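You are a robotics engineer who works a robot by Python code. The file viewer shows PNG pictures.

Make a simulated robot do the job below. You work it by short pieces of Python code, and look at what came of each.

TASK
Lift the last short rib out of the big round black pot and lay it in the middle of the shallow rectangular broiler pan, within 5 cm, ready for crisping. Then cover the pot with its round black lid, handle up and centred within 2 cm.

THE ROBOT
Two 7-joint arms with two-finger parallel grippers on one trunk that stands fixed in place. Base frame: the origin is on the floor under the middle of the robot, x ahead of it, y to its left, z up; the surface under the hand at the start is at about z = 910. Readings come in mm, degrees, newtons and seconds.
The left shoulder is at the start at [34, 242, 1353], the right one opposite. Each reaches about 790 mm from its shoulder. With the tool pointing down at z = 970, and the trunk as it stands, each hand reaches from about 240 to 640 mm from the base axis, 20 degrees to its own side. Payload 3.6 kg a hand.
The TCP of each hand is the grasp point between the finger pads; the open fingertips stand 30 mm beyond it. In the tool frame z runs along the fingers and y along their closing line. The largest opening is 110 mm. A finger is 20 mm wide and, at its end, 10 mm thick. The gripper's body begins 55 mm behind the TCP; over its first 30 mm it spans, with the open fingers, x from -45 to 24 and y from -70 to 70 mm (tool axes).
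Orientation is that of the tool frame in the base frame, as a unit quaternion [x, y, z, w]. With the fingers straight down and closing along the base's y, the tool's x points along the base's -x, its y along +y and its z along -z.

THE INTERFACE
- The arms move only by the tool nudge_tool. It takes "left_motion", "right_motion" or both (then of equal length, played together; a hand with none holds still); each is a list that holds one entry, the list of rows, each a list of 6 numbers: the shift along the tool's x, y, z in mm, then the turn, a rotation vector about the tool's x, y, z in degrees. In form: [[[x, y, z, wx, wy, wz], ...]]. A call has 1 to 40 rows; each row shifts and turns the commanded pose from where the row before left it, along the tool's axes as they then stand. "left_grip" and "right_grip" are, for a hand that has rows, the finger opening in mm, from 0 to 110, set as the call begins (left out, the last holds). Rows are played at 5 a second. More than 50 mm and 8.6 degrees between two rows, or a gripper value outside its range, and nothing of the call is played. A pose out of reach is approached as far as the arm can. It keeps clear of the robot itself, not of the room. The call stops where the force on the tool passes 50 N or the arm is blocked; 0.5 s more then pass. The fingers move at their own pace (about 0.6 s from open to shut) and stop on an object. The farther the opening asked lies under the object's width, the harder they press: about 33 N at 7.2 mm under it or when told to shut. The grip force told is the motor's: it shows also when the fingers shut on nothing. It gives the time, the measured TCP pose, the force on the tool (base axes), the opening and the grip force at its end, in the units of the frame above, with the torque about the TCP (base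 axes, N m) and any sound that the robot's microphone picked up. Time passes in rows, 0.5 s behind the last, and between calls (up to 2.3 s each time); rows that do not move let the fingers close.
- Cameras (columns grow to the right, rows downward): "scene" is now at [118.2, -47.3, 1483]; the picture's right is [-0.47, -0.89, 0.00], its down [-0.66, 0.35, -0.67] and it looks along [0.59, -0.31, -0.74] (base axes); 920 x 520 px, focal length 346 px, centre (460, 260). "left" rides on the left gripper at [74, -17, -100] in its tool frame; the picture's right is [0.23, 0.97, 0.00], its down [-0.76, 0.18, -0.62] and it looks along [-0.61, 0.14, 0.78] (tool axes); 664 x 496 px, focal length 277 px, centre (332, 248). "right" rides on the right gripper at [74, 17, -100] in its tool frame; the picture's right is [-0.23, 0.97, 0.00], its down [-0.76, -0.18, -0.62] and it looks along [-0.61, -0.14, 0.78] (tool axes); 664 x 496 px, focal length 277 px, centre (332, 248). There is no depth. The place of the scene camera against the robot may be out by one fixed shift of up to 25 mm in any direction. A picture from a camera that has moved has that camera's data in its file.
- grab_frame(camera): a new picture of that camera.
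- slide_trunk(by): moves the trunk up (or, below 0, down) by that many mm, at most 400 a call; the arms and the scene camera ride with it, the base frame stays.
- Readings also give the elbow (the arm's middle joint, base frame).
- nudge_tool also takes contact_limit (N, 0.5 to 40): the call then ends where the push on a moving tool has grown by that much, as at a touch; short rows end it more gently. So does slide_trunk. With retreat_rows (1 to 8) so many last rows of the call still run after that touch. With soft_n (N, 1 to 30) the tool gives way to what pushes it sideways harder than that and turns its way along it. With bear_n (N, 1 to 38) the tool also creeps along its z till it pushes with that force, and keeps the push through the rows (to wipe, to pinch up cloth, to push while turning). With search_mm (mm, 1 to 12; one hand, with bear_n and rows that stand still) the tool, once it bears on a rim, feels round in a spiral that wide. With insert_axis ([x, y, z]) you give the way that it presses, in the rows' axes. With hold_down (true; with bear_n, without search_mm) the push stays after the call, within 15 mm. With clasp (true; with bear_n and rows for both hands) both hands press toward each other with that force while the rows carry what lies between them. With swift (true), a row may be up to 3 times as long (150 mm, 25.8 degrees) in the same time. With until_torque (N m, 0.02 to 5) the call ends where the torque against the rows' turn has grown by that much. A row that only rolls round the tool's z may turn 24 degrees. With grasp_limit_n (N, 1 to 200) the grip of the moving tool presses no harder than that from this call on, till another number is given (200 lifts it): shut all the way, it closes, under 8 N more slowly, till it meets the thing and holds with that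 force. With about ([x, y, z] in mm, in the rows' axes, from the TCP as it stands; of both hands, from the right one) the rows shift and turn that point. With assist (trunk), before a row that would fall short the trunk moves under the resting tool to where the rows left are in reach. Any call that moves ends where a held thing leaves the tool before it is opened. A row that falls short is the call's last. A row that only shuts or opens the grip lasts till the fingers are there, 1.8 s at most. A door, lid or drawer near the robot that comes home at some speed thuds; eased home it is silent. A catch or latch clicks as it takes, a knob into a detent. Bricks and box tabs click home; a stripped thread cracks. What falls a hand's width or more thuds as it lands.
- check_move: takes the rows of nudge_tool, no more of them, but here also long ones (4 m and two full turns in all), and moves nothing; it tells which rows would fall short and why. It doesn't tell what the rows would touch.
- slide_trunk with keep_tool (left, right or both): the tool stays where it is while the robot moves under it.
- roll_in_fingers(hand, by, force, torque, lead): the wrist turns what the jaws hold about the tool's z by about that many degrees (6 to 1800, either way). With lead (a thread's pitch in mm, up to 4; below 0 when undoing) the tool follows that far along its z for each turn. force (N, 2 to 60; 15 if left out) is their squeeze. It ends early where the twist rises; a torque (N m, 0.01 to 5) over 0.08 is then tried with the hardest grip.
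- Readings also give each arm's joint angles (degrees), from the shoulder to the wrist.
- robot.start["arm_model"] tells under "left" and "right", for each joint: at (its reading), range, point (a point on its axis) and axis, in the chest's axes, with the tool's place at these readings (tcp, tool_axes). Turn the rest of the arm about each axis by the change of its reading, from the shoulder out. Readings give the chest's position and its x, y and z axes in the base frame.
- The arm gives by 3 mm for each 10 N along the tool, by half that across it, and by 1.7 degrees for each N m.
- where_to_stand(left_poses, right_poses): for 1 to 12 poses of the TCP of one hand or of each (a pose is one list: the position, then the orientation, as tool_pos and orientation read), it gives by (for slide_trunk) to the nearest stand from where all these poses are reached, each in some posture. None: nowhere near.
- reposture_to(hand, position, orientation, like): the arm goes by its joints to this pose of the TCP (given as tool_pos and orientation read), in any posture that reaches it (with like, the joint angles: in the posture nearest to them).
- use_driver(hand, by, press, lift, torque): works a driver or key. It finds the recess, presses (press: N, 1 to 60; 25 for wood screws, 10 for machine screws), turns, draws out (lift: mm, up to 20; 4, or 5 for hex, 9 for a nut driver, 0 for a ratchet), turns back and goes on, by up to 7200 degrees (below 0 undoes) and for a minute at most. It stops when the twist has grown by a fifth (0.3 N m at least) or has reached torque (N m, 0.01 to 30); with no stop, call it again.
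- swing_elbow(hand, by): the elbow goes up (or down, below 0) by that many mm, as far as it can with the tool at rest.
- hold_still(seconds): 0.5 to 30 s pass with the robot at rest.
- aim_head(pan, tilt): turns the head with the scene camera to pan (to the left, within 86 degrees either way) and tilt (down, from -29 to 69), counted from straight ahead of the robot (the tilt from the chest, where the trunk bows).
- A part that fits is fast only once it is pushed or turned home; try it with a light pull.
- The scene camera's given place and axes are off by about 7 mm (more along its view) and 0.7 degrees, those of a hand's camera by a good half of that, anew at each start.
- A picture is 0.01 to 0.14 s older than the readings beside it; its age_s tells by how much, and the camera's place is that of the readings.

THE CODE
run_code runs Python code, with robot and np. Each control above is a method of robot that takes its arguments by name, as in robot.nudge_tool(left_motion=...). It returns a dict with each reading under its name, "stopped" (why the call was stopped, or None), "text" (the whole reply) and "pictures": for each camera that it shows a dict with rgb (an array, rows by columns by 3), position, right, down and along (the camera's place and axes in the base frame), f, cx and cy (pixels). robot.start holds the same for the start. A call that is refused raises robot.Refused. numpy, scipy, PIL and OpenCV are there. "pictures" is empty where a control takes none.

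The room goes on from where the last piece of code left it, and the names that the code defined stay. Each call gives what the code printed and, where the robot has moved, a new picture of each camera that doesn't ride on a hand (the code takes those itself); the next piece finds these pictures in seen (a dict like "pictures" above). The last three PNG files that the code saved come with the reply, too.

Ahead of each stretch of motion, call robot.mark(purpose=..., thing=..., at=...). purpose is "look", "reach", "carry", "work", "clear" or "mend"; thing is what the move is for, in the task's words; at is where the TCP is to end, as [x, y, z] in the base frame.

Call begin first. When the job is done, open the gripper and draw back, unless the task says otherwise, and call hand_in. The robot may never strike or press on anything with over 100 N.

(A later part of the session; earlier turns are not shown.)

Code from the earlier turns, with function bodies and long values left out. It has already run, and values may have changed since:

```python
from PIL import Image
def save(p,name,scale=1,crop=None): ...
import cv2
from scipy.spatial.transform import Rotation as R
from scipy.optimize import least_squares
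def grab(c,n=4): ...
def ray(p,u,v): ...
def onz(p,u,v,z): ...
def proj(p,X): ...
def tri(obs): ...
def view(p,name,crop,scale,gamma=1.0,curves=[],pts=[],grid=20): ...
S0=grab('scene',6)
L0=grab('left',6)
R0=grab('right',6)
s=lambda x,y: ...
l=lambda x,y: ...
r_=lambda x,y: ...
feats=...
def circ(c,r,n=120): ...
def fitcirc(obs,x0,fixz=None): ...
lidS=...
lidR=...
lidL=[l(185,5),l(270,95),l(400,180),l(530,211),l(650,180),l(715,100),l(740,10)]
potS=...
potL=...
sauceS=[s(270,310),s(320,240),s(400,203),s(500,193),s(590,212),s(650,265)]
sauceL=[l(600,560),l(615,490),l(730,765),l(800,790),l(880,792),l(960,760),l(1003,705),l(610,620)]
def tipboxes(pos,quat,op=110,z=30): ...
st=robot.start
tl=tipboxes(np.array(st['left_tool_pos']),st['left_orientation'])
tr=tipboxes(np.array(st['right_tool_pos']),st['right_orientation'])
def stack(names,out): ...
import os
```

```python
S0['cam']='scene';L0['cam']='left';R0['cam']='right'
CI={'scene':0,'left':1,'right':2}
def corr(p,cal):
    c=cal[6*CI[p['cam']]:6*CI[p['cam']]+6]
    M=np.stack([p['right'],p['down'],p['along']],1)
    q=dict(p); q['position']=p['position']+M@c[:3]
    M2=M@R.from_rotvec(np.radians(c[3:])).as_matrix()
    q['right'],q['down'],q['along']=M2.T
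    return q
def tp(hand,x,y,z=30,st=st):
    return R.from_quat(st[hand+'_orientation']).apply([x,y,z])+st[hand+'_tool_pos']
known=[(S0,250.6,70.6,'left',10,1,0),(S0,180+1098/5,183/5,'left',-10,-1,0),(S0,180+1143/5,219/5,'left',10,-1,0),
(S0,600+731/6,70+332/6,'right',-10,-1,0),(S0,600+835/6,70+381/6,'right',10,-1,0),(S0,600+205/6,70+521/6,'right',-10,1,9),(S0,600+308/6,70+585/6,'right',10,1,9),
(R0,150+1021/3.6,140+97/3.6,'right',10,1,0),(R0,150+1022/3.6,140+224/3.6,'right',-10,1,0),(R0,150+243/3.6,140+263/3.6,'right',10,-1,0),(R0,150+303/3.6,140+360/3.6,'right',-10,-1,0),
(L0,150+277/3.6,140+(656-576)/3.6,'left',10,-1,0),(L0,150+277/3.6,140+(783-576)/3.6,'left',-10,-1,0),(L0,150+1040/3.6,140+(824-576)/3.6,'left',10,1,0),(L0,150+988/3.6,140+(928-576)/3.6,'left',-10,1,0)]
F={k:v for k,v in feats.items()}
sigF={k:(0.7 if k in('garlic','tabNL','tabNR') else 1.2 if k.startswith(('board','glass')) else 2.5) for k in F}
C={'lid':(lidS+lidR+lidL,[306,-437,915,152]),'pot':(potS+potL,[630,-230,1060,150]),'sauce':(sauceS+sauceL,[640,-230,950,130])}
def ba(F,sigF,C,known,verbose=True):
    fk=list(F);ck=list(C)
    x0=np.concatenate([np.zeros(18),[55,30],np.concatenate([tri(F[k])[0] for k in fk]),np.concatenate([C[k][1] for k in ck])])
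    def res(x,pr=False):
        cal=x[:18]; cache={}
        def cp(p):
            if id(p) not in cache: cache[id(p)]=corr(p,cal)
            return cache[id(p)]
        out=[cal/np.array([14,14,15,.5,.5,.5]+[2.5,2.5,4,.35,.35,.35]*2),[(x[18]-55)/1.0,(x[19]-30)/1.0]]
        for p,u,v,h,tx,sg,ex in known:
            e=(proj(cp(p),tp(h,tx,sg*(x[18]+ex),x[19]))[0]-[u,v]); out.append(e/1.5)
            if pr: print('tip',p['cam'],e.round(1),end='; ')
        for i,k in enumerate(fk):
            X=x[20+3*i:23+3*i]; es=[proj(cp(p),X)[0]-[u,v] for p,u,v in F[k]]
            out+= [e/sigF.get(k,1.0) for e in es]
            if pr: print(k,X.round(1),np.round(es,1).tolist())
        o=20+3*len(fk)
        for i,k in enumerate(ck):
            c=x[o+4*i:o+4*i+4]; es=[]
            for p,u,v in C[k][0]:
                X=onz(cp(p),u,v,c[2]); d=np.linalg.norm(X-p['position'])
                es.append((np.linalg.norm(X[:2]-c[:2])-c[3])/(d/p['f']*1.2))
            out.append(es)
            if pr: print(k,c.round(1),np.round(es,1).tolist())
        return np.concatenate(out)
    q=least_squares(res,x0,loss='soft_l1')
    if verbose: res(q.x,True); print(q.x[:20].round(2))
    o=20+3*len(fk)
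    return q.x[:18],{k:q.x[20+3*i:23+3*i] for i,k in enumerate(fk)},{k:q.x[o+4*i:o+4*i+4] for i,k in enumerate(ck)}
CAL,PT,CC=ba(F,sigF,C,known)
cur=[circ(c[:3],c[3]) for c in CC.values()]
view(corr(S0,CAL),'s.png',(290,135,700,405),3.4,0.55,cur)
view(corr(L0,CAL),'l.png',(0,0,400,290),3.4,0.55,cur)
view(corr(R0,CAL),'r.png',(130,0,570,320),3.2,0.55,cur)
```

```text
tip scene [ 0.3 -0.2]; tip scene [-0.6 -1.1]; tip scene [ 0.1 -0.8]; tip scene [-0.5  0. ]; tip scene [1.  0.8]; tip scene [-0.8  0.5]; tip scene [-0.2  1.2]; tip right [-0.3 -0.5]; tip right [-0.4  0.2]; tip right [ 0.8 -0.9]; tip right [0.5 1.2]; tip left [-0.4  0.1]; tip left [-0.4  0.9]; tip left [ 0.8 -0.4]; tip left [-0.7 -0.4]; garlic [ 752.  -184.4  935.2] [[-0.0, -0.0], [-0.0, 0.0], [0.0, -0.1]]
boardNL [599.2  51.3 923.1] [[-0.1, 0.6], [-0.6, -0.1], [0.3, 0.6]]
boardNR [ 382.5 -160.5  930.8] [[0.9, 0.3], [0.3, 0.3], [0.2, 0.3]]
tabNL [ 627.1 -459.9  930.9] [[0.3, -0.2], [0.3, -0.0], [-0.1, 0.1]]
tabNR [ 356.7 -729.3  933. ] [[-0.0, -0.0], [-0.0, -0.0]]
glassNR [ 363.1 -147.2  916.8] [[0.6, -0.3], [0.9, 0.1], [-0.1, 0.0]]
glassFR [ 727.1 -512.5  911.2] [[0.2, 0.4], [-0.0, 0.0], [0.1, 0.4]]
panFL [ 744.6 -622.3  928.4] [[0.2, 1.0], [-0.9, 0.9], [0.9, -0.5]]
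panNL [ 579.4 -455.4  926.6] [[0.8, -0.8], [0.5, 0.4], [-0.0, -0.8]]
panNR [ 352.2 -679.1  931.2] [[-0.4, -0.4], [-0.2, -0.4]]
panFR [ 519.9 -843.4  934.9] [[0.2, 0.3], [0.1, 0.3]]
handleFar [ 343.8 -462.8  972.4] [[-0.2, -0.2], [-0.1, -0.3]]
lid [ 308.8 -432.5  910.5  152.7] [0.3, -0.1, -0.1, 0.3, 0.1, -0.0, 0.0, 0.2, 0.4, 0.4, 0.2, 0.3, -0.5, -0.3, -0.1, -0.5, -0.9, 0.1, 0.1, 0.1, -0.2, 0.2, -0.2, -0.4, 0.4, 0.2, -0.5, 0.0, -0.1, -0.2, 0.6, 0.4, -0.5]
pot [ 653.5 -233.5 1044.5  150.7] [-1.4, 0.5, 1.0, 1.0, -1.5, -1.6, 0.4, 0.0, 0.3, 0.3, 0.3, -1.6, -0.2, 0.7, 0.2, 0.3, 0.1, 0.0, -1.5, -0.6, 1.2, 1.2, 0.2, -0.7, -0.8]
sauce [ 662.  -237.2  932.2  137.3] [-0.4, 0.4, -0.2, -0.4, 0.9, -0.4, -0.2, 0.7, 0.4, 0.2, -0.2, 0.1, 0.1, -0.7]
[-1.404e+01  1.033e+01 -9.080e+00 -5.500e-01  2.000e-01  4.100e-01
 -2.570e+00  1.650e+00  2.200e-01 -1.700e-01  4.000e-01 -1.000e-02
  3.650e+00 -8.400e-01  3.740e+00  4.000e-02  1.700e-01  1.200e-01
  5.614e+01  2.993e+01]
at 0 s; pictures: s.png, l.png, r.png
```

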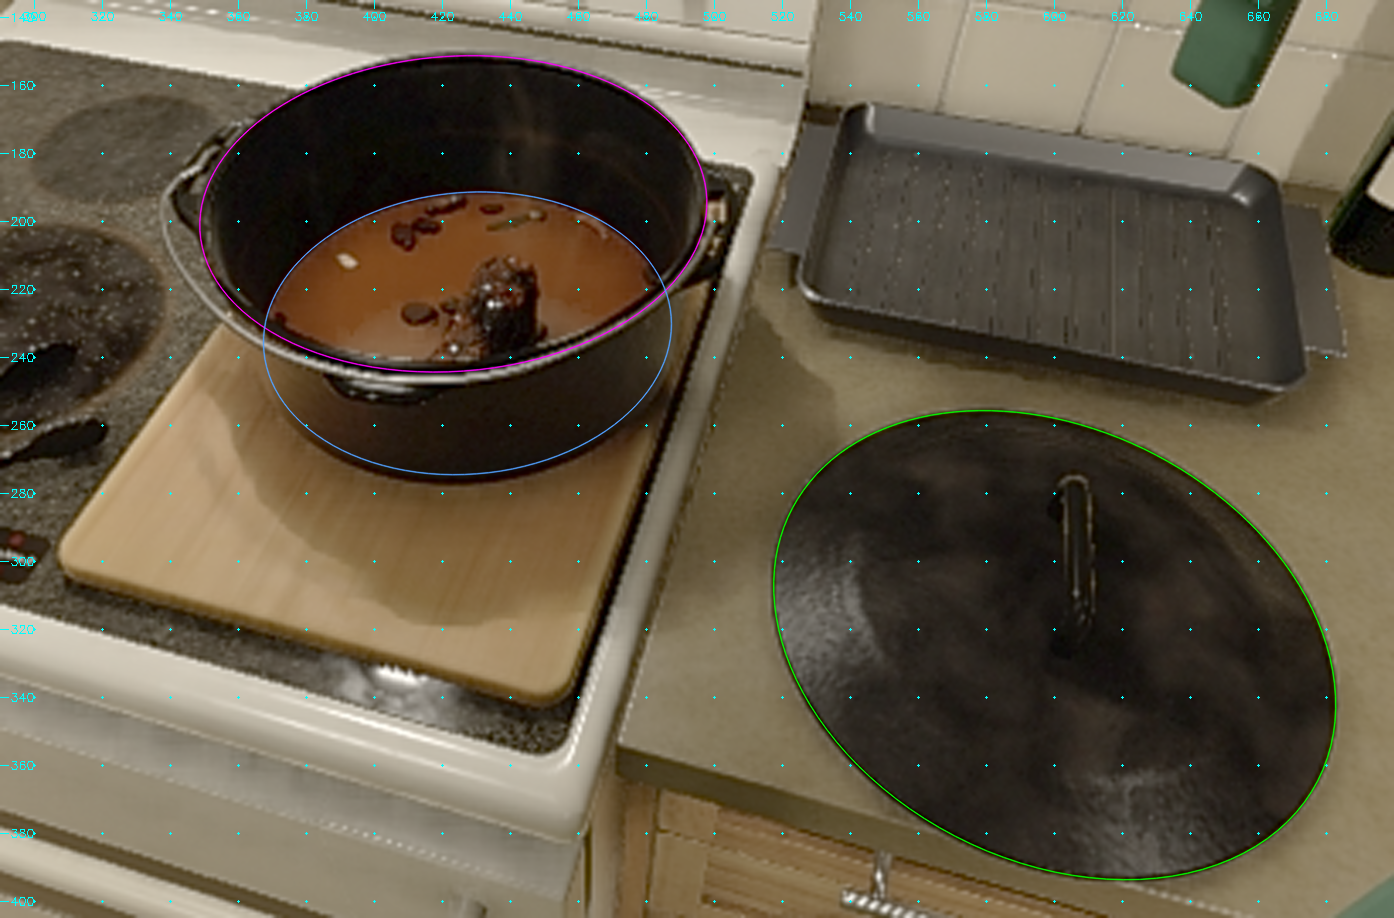

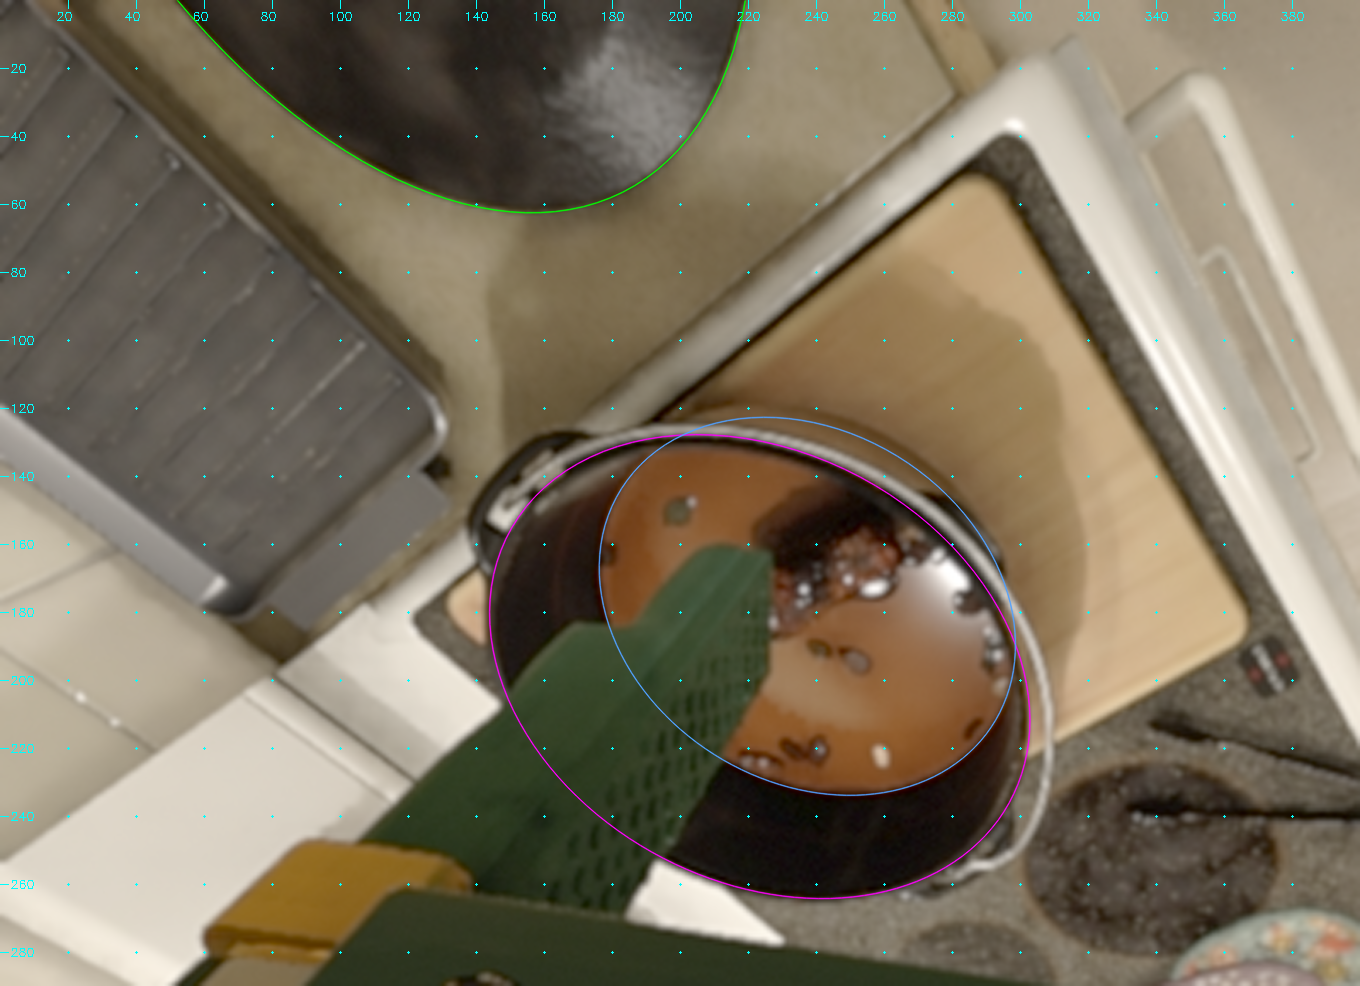

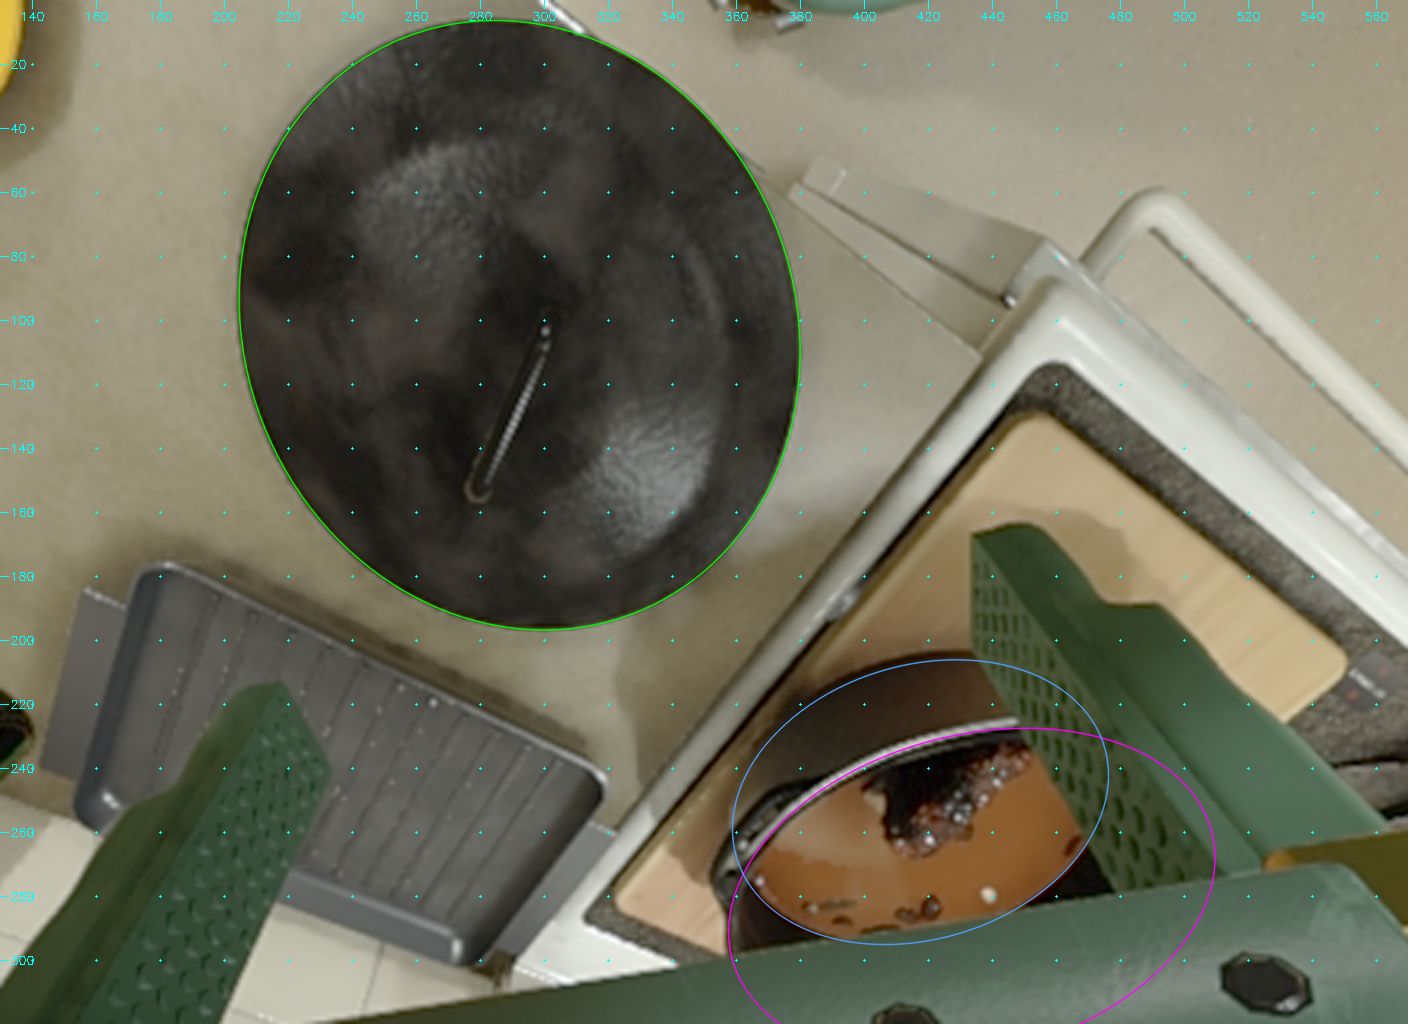

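```python
Sc,Lc,Rc=[corr(p,CAL) for p in (S0,L0,R0)]
def ortho(p,c,half,z,scale=2.0,gamma=0.55,step=20):
    n=int(2*half*scale)
    # up=+x, left=+y
    ii,jj=np.meshgrid(np.arange(n),np.arange(n),indexing='ij')
    X=np.stack([c[0]+half-ii/scale,c[1]+half-jj/scale,np.full(ii.shape,z)],-1).reshape(-1,3)
    uv=proj(p,X).reshape(n,n,2).astype(np.float32)-0.5
    im=255*(p.get('f32',p['rgb']).astype(np.float32)/255)**gamma
    o=cv2.remap(im,uv[...,0],uv[...,1],cv2.INTER_CUBIC).clip(0,255).astype(np.uint8).copy()
    for x in range(int((c[0]-half)//step+1)*step,int(c[0]+half),step):
        i=int((c[0]+half-x)*scale); cv2.putText(o,str(x),(0,i+4),0,0.35,(0,255,255),1)
        for y in range(int((c[1]-half)//step+1)*step,int(c[1]+half),step):
            j=int((c[1]+half-y)*scale); cv2.circle(o,(j,i),1,(0,255,255),-1); cv2.putText(o,str(y),(j-14,10),0,0.3,(0,255,255),1)
    return o
rows=[np.hstack([ortho(p,(630,-235),100,z,2.3) for p in (Sc,Lc,Rc)]) for z in (940,975)]
Image.fromarray(np.vstack(rows)).save('o.png')
view(Sc,'a.png',(400,195,470,255),8,0.55,grid=10);view(Lc,'b.png',(205,130,275,190),8,0.55,grid=10);view(Rc,'c.png',(390,220,460,280),8,0.55,grid=10)
Image.fromarray(np.hstack([np.array(Image.open(n+'.png')) for n in 'abc'])).save('z.png')
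for n in 'abc': os.remove(n+'.png')
```

```text
at 0 s; pictures: o.png, z.png
```

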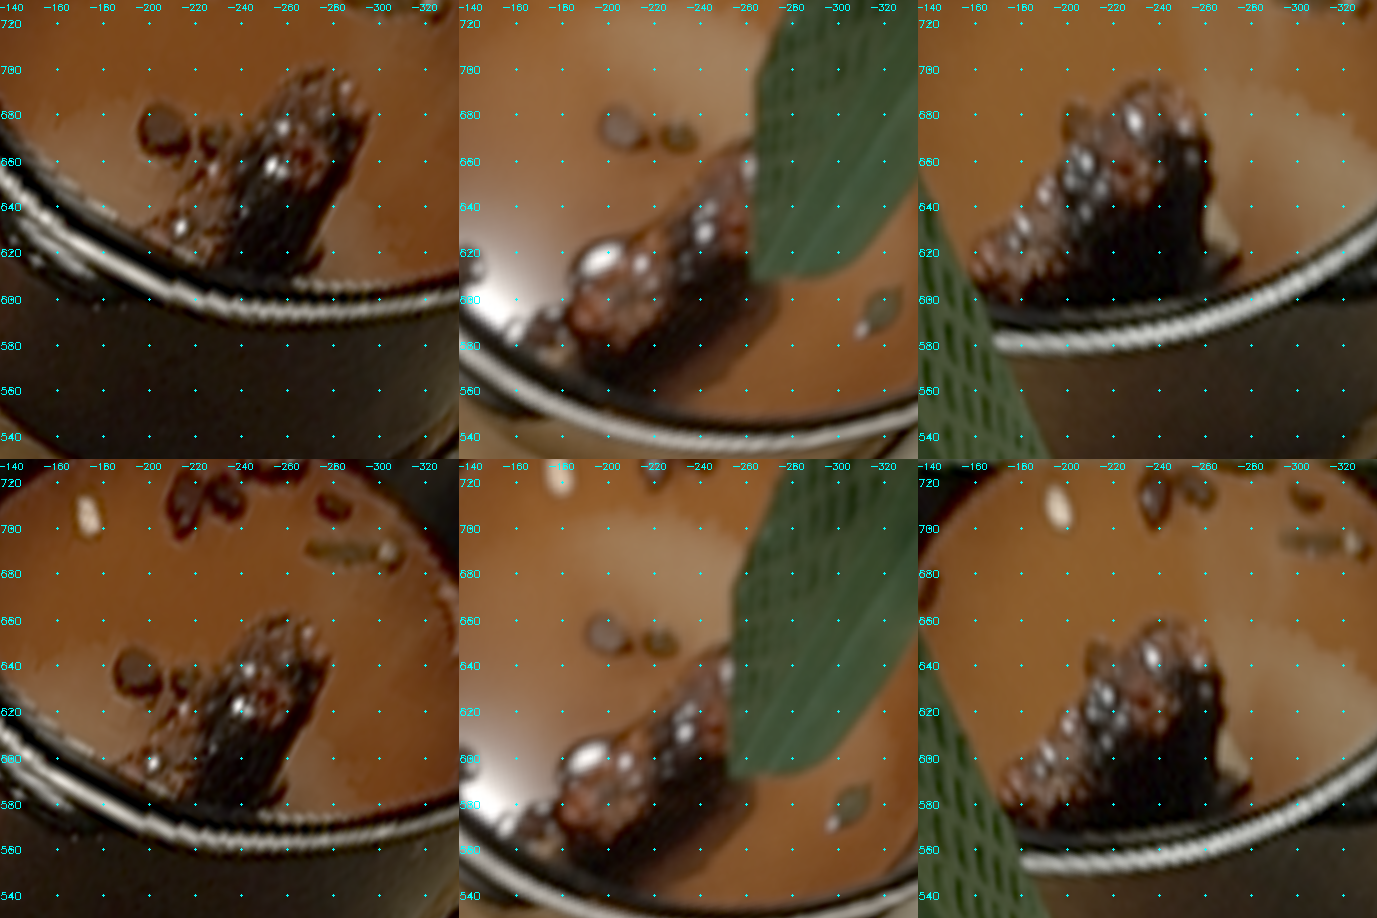

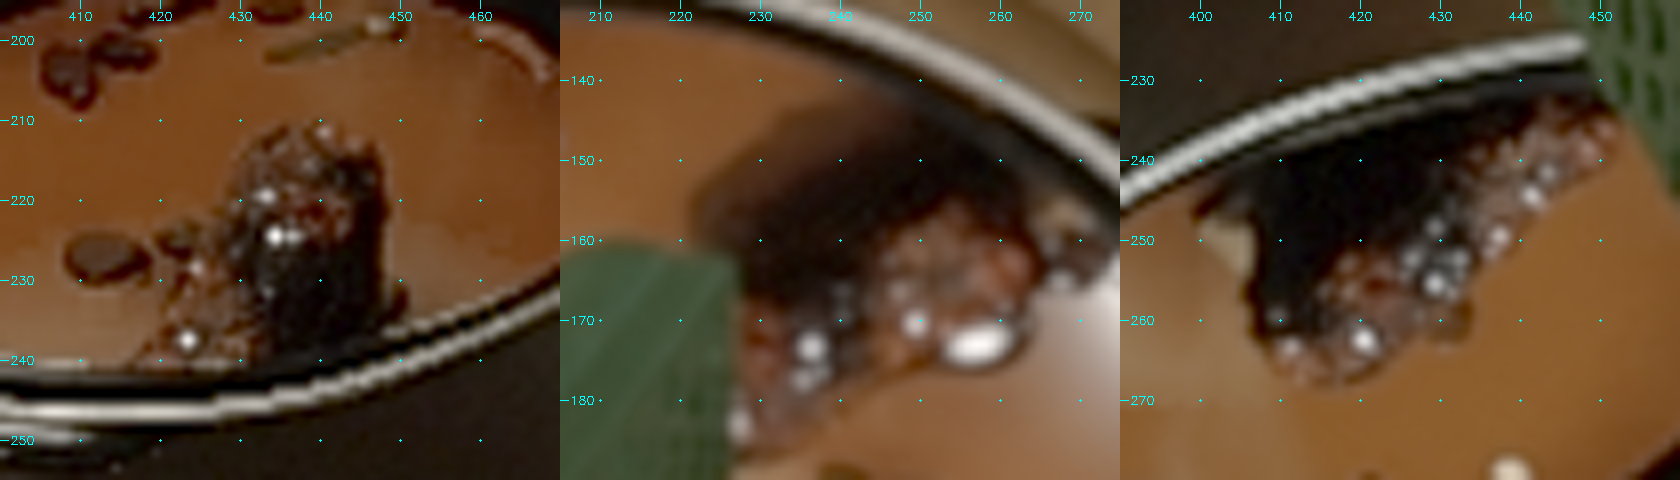

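```python
def ori(yaw,tilt=0,side=0):
    # yaw: heading of tool -x ; tilt>0: fingers lean outward along heading
    return R.from_euler('z',yaw,degrees=True)*R.from_euler('y',-tilt,degrees=True)*R.from_euler('x',side,degrees=True)*R.from_quat([0,1,0,0])
def pose(p,o): return [float(v) for v in list(p)+list(o.as_quat())]
print(ori(-50,20).as_matrix().round(2))
hN=tri([(Sc,290+1080/3.4,135+615/3.4),(Rc,130+541/3.2,335/3.2)]);hF=tri([(Sc,290+1074/3.4,135+487/3.4),(Rc,130+479/3.2,490/3.2)])
print(hN,hF,np.degrees(np.arctan2(*(hF[0]-hN[0])[[1,0]])))
tests={'rib':pose([608,-225,968],ori(-50)),'ribup':pose([608,-225,1110],ori(-50)),'pan':pose([549,-650,950],ori(-45)),'panup':pose([549,-650,1050],ori(-45)),'lid':pose([309,-432,985],ori(-37)),'pot':pose([655,-234,1118],ori(-37)),'potup':pose([655,-234,1160],ori(-37))}
for k,v in tests.items():
    print(k,robot.where_to_stand(right_poses=[v])['text'])
print(robot.where_to_stand(right_poses=list(tests.values()))['text'])
```

```text
[[-0.6   0.77  0.22]
 [ 0.72  0.64 -0.26]
 [-0.34  0.   -0.94]]
(array([ 278.43313157, -408.04441847,  965.20170638]), [array([0. , 0.1]), array([0., 0.])]) (array([ 341.30996272, -461.85430404,  969.20222456]), [array([-0.2, -0.2]), array([-0.2, -0.3])]) -40.55685549589299
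rib by: -400.0
ribup by: -200.0
pan by: None
panup by: None
lid by: 0.0
pot by: None
potup by: None
by: None
at 0 s; pictures: scene
```

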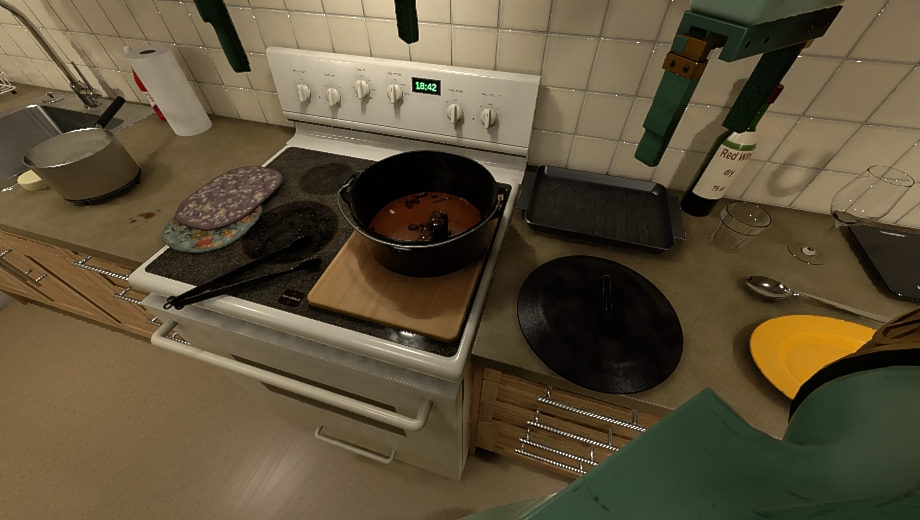

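```python
AM=robot.start['arm_model']
def fk(q,hand='right',stt=None,allp=False):
    stt=stt or cur_state
    m=AM[hand]; T=np.eye(3); t=np.zeros(3); pts=[]
    for i in range(7):
        p=np.array(m['point'][i]); a=np.array(m['axis'][i]); a=a/np.linalg.norm(a)
        pts.append(T@p+t)
        Ri=R.from_rotvec(a*np.radians(q[i]-m['at'][i])).as_matrix()
        t=T@(p-Ri@p)+t; T=T@Ri
    Cx=np.array(stt['chest axes']).T; c=np.array(stt['chest position'])
    pos=Cx@(T@np.array(m['tcp'])+t)+c; Rm=Cx@T@np.array(m['tool_axes']).T
    if allp: return pos,Rm,np.array(pts)@Cx.T+c
    return pos,Rm
cur_state=robot.start
print(fk(st['right_joint angles'],allp=True))
for e in (2,10,20,30,40,50,60):
    q=list(st['right_joint angles']);q[3]=e;P=fk(q,allp=True)[2];print(e,np.linalg.norm(P[5]-P[1]))
for tilt in (10,15,20,25,30):
    tests={'rib':pose([608,-225,968],ori(-50,tilt)),'ribup':pose([608,-225,1110],ori(-50,tilt)),'pan':pose([549,-650,950],ori(-45,tilt)),'panup':pose([549,-650,1050],ori(-45,tilt)),'lid':pose([309,-432,985],ori(-40,tilt)),'pot':pose([655,-234,1118],ori(-15,tilt)),'potup':pose([655,-234,1160],ori(-15,tilt))}
    print(tilt,{k:robot.where_to_stand(right_poses=[v])['by'] for k,v in tests.items()})
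```

```text
(array([ 269.82853582, -358.76862555, 1341.77195659]), array([[-1.00000819e+00, -1.15062925e-03, -3.70234858e-04],
       [-1.13172182e-03,  9.99998408e-01,  1.65202347e-03],
       [ 3.68212200e-04,  1.58097338e-03, -1.00000727e+00]]), array([[ 3.39963200e+01, -1.74500060e+02,  1.35258108e+03],
       [ 3.39963153e+01, -2.42500060e+02,  1.35256748e+03],
       [ 1.54922944e+01, -3.05361718e+02,  1.41941422e+03],
       [ 7.82301896e-01, -4.53110251e+02,  1.58220935e+03],
       [ 9.55738986e+01, -4.33992540e+02,  1.58017635e+03],
       [ 2.69934911e+02, -3.59120409e+02,  1.53172376e+03],
       [ 2.69905832e+02, -3.59018650e+02,  1.47677979e+03]]))
2 600.9882237953415
10 602.8606858517959
20 601.0777605057035
30 594.7275143714929
40 583.8585012526903
50 568.5538589438246
60 548.9307169658276
10 {'rib': -300.0, 'ribup': -200.0, 'pan': -400.0, 'panup': None, 'lid': 0.0, 'pot': -200.0, 'potup': None}
15 {'rib': -300.0, 'ribup': -200.0, 'pan': -400.0, 'panup': -300.0, 'lid': 0.0, 'pot': -200.0, 'potup': -100.0}
20 {'rib': -200.0, 'ribup': -200.0, 'pan': -400.0, 'panup': -200.0, 'lid': 0.0, 'pot': -200.0, 'potup': -100.0}
25 {'rib': -200.0, 'ribup': -200.0, 'pan': -400.0, 'panup': -300.0, 'lid': 0.0, 'pot': -200.0, 'potup': -100.0}
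30 {'rib': -200.0, 'ribup': -200.0, 'pan': -400.0, 'panup': -300.0, 'lid': 0.0, 'pot': -200.0, 'potup': -100.0}
at 0 s; pictures: scene
```

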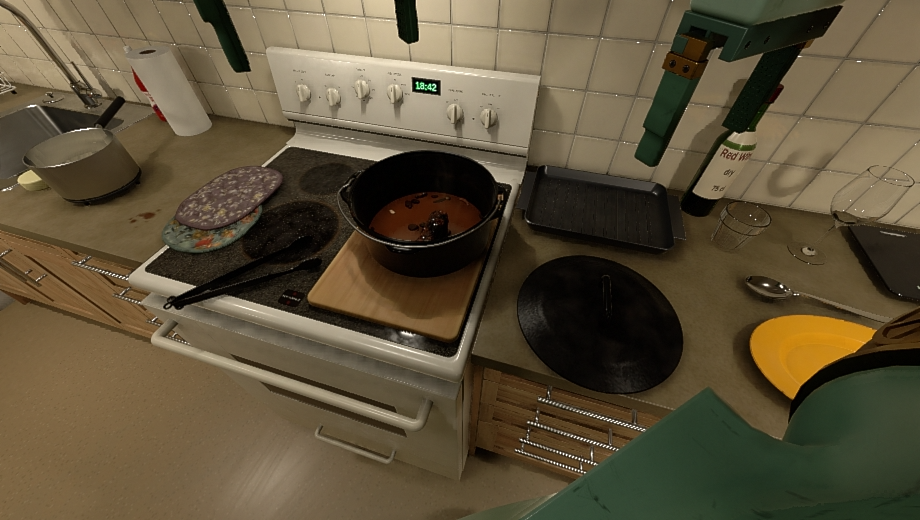

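```python
def rows_between(p0,o0,poses):
    rows=[];p=np.array(p0,float);o=o0
    for p1,o1 in poses:
        p1=np.array(p1,float)
        rows.append([float(v) for v in np.concatenate([o.inv().apply(p1-p),(o.inv()*o1).as_rotvec(degrees=True)])]); p,o=p1,o1
    return rows
CMD=(np.array(st['right_tool_pos']),R.from_quat(st['right_orientation']))
def chk(poses):
    r=robot.check_move(right_motion=[rows_between(*CMD,poses)]); return r['text']
for tilt in (0,10,20,30):
    print('TILT',tilt)
    print(chk([([608,-225,1130],ori(-50,tilt)),([608,-225,968],ori(-50,tilt))]))
    print(chk([([549,-650,1100],ori(-40,tilt)),([549,-650,950],ori(-40,tilt))]))
    print(chk([([655,-234,1160],ori(-10,tilt)),([655,-234,1118],ori(-10,tilt))]))
```

```text
TILT 0
right hand would fall short: row 1, 2 (row 1: joint 1, 2 at its end (1 is at the shoulder); short by 86.0 mm and 11.0 degrees; the last pose is in reach with the trunk moved by -150.0 mm; with assist the robot looks for a place from which the rows are in reach)
right hand would fall short: row 1, 2 (row 1: joint 1, 5 at its end (1 is at the shoulder); short by 88.0 mm and 7.0 degrees; the last pose is in reach with the trunk moved by -300.0 mm; with assist the robot looks for a place from which the rows are in reach)
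right hand would fall short: row 1, 2 (row 1: joint 1, 2 at its end (1 is at the shoulder); short by 118.0 mm and 2.0 degrees; the last pose is in reach with the trunk moved by -100.0 mm; with assist the robot looks for a place from which the rows are in reach)
TILT 10
right hand would fall short: row 1, 2 (row 1: joint 1, 2 at its end (1 is at the shoulder); short by 81.0 mm and 10.0 degrees; another posture of the arm reaches the last pose; with assist the robot looks for a place from which the rows are in reach)
right hand would fall short: row 1, 2 (row 1: joint 1, 5 at its end (1 is at the shoulder); short by 57.0 mm and 5.0 degrees; the last pose is in reach with the trunk moved by -150.0 mm; with assist the robot looks for a place from which the rows are in reach)
right hand would fall short: row 1, 2 (row 1: joint 1, 2 at its end (1 is at the shoulder); short by 95.0 mm and 3.0 degrees; another posture of the arm reaches the last pose; with assist the robot looks for a place from which the rows are in reach)
TILT 20
right hand would fall short: row 1, 2 (row 1: joint 1, 2 at its end (1 is at the shoulder); short by 80.0 mm and 10.0 degrees; another posture of the arm reaches the last pose; with assist the robot looks for a place from which the rows are in reach)
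right hand would fall short: row 1, 2 (row 1: joint 1 at its end (1 is at the shoulder); short by 29.0 mm and 3.0 degrees; the last pose is in reach with the trunk moved by -200.0 mm; with assist the robot looks for a place from which the rows are in reach)
right hand would fall short: row 1, 2 (row 1: joint 1, 2 at its end (1 is at the shoulder); short by 74.0 mm and 3.0 degrees; another posture of the arm reaches the last pose; with assist the robot looks for a place from which the rows are in reach)
TILT 30
right hand would fall short: row 1, 2 (row 1: joint 1, 2 at its end (1 is at the shoulder); short by 81.0 mm and 11.0 degrees; another posture of the arm reaches the last pose; with assist the robot looks for a place from which the rows are in reach)
right hand would fall short: row 1, 2 (row 1: joint 1 at its end (1 is at the shoulder); short by 6.0 mm and 1.0 degrees; the last pose is in reach with the trunk moved by -150.0 mm; with assist the robot looks for a place from which the rows are in reach)
right hand would fall short: row 1, 2 (row 1: joint 1, 2 at its end (1 is at the shoulder); short by 55.0 mm and 4.0 degrees; another posture of the arm reaches the last pose; with assist the robot looks for a place from which the rows are in reach)
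at 0 s; pictures: scene
```

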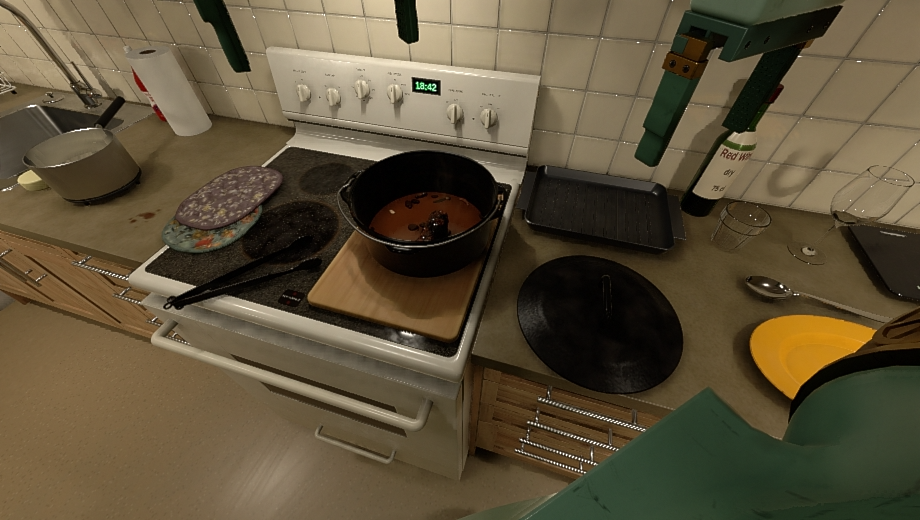

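```python
import re
def hint(p,o):
    t=chk([(p,o)])
    m=re.search(r'trunk moved by (-?[\d.]+)',t)
    if m: return float(m.group(1))
    if 'another posture' in t or 'short' not in t: return 0
    return None
for Z in (1100,950,850):
    print(Z,[(X,hint([X,-242,Z],ori(0))) for X in range(620,790,12)])
print(chk([([900,-242,950],ori(0))]))
# furniture near the robot
print('counter edge',onz(Sc,472,354,910),onz(Sc,672,411,910))
print('oven handle',tri([(Sc,414,425),(Lc,353,26),(Rc,491,64)]))
print('stove corner',tri([(Sc,457,376),(Lc,305,18),(Rc,460,87)]))
print('bottle',onz(Sc,696,208,910),tri([(Sc,778,90),(Rc,6,335)]))
print('wall',onz(Sc,528,166,910),onz(Sc,830,215,910))
```

```text
1100 [(620, 0), (632, 0), (644, -50.0), (656, -100.0), (668, -200.0), (680, None), (692, None), (704, None), (716, None), (728, None), (740, None), (752, None), (764, None), (776, None), (788, None)]
950 [(620, -150.0), (632, -200.0), (644, -200.0), (656, -250.0), (668, -150.0), (680, -200.0), (692, -250.0), (704, -250.0), (716, -300.0), (728, -350.0), (740, -400.0), (752, None), (764, None), (776, None), (788, None)]
850 [(620, -200.0), (632, -200.0), (644, -250.0), (656, -250.0), (668, -300.0), (680, -300.0), (692, -350.0), (704, -350.0), (716, -400.0), (728, -300.0), (740, -350.0), (752, -400.0), (764, -400.0), (776, -450.0), (788, None)]
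right hand would fall short: row 1 (row 1: joint 1, 2 at its end (1 is at the shoulder); short by 406.0 mm and 0.0 degrees; no clear posture reaches the last pose from here; with assist the robot looks for a place from which the rows are in reach)
counter edge [ 351.20735981 -179.1638647   910.        ] [ 115.73734512 -411.4134598   910.        ]
oven handle (array([323.00435436, -48.20117215, 797.15217911]), [array([2.7, 0.2]), array([1.5, 1.5]), array([0.3, 0.5])])
stove corner (array([ 330.46531651, -140.96044746,  895.44930911]), [array([1.6, 1.3]), array([ 1.1, -0.7]), array([-0.1,  2.9])])
bottle [ 428.96332921 -875.432161    910.        ] (array([ 413.70338772, -841.89658282, 1215.96720752]), [array([-1.2, -1.8]), array([-1.2, -2.7])])
wall [ 784.06030116 -610.30473446  910.        ] [  253.7036963  -1144.29383802   910.        ]
at 0 s; pictures: scene
```

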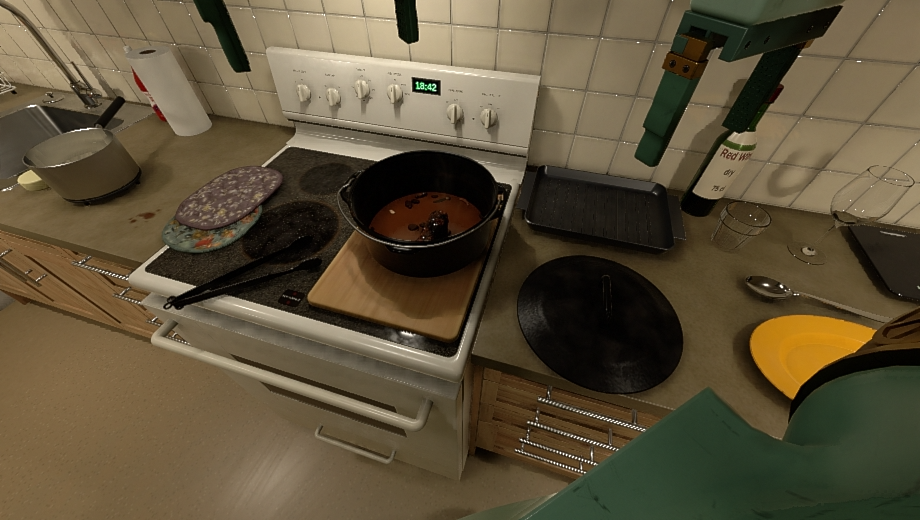

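```python
robot.mark(purpose="look",thing="pot, broiler pan and lid",at=[270,-358,1341])
r=robot.aim_head(pan=-43,tilt=20); cur_state=r
print(r['text'])
def G(c,n=4):
    p=grab(c,n); p['cam']=c; return p
S1=G('scene')
```

```text
time_s: 1.3
left_tool_pos: [403.7, -78.5, 1424.3]
left_orientation: [0.0, 1.0, 0.0, 0.001]
left_ft_force: [0.1, -0.9, 0.6]
left_ft_torque: [0.05, -0.04, 0.0]
left_opening: 110.0
left_grip_force: 0.2
left_joint angles: [131.7, -8.1, -97.3, 57.3, -94.2, 125.2, -157.3]
left_elbow: [275.3, 169.0, 1542.2]
right_tool_pos: [270.2, -358.5, 1341.1]
right_orientation: [0.0, 1.0, 0.0, 0.0]
right_ft_force: [-0.2, 0.4, 0.0]
right_ft_torque: [0.0, -0.03, 0.03]
right_opening: 110.0
right_grip_force: 0.0
right_joint angles: [17.7, 137.8, -2.6, 127.5, 163.9, -90.2, 49.8]
right_elbow: [1.3, -450.4, 1584.2]
trunk travel left (down, up): [-467.0, 296.0]
chest position: [14.4, -1.1, 1353.1]
chest axes: [[0.9992, 0.0, -0.04], [0.0, 1.0, 0.0002], [0.04, -0.0002, 0.9992]]
head pan, tilt: [-43.0, 20.1]
at 1 s; pictures: scene
```

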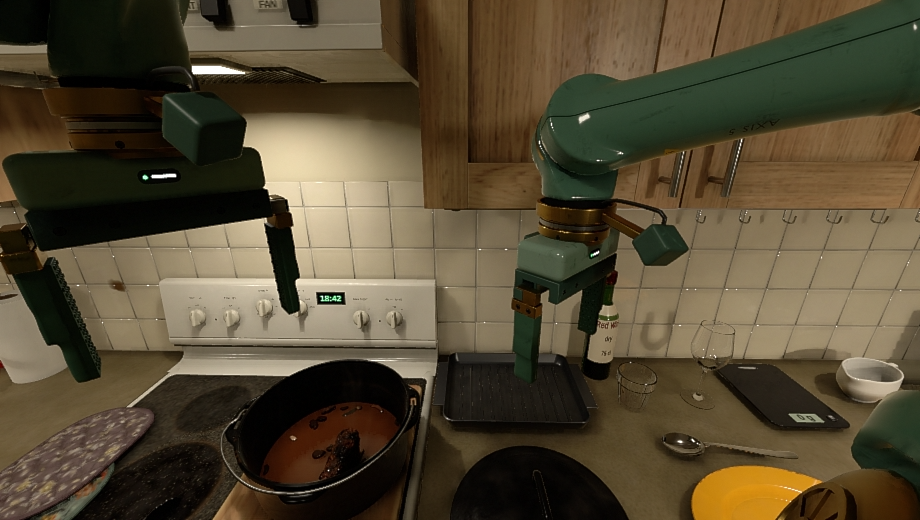

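```python
S1c=corr(S1,CAL); print(S1['position'],S1c['position'])
nW=np.array([1,-1,0])/2**.5; tW=np.array([1,1,0])/2**.5
def onplane(p,u,v,n,d):
    o,dd=ray(p,u,v); return o+dd*(d-o@n)/(dd@n)
for nm,u,v,d in [('hood back',418,83,987),('tiletop',400,181,987),('cab corner',425,208,650),('cab corner',425,208,680),('cab corner',425,208,620),('hood front',382,48,600)]:
    X=onplane(S1c,u,v,nW,d); print(nm,X.round(),(X@tW).round())
view(S1c,'s.png',(200,330,640,520),3.2,0.55,cur,list(PT.values()))
lo=np.array(AM['right']['range'])[:,0];hi=np.array(AM['right']['range'])[:,1]
def fake_state(d):
    dx=0.24*d+0.00025*d*d; pitch=np.arcsin((14.4+dx)/360)
    return {'chest position':[14.4+dx,-1.1,1353.1-d],'chest axes':R.from_euler('y',pitch).as_matrix().T.tolist()}
def ik(p,o,q0,stt,w=0.02,elbow=None):
    def f(q):
        pos,Rm,P=fk(q,'right',stt,True)
        e=[pos-p,3*(R.from_matrix(Rm)*o.inv()).as_rotvec(degrees=True),w*(q-q0)]
        if elbow is not None: e.append([0.05*(P[3][2]-elbow)])
        return np.concatenate(e)
    s_=least_squares(f,np.clip(q0,lo+1,hi-1),bounds=(lo,hi))
    return s_.x,np.linalg.norm(s_.fun[:6])
fs=fake_state(220)
rng=np.random.default_rng(0);sol=[]
for i in range(70):
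    q,e=ik(np.array([596,-211,1150.]),ori(-50,5),rng.uniform(lo,hi),fs,0.005)
    if e<1: sol.append(q)
for q in sorted(sol,key=lambda q:(np.sign(q[5]),q[1]>90,q[2])): print(q.round(),fk(q,'right',fs,True)[2][3].round())
```

```text
[ 119.7  -85.1 1539. ] [ 120.453466    -66.59663502 1532.42187058]
hood back [ 808. -588. 1629.] 155.0
tiletop [ 846. -550. 1415.] 210.0
cab corner [ 535. -384. 1421.] 107.0
cab corner [ 559. -403. 1415.] 111.0
cab corner [ 511. -366. 1428.] 103.0
hood front [ 525. -323. 1623.] 143.0
[ 146.   21. -130.   67.  164. -108.  116.] [ 329. -332. 1322.]
[ 146.   21. -130.   67.  164. -108.  116.] [ 329. -332. 1322.]
[ 146.   21. -129.   67.  163. -108.  117.] [ 330. -334. 1319.]
[ 144.   22. -125.   67.  162. -111.  119.] [ 333. -338. 1313.]
[ 143.   23. -123.   67.  160. -112.  121.] [ 336. -342. 1308.]
[ 137.   26. -110.   67.  156. -121.  129.] [ 347. -353. 1285.]
[ 135.   26. -106.   67.  155. -124.  132.] [ 351. -356. 1277.]
[ 135.   26. -106.   67.  155. -124.  132.] [ 351. -356. 1276.]
[ 130.   27.  -97.   67.  153. -131.  138.] [ 359. -360. 1259.]
[ 126.   27.  -89.   67.  153. -139.  144.] [ 366. -360. 1242.]
[ 124.   27.  -85.   67.  153. -143.  147.] [ 369. -360. 1235.]
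[ 122.   27.  -83.   67.  153. -145.  149.] [ 371. -360. 1230.]
[ 121.   27.  -80.   67.  154. -149.  152.] [ 374. -359. 1224.]
[ 116.   26.  -71.   67.  160. -163.  165.] [ 381. -354. 1205.]
[ 153.   14. -147.   67.  -65.   98. -136.] [ 315. -301. 1348.]
[ 146.   21. -129.   67.  -86.  108. -133.] [ 330. -333. 1320.]
[ 143.   23. -124.   67.  -92.  112. -133.] [ 335. -341. 1310.]
[ 132.   27. -102.   67. -117.  128. -136.] [ 355. -358. 1268.]
[ 128.   27.  -94.   67. -127.  134. -140.] [ 362. -360. 1252.]
[ 123.   27.  -85.   67. -140.  143. -145.] [ 370. -360. 1233.]
at 1 s; pictures: s.png
```

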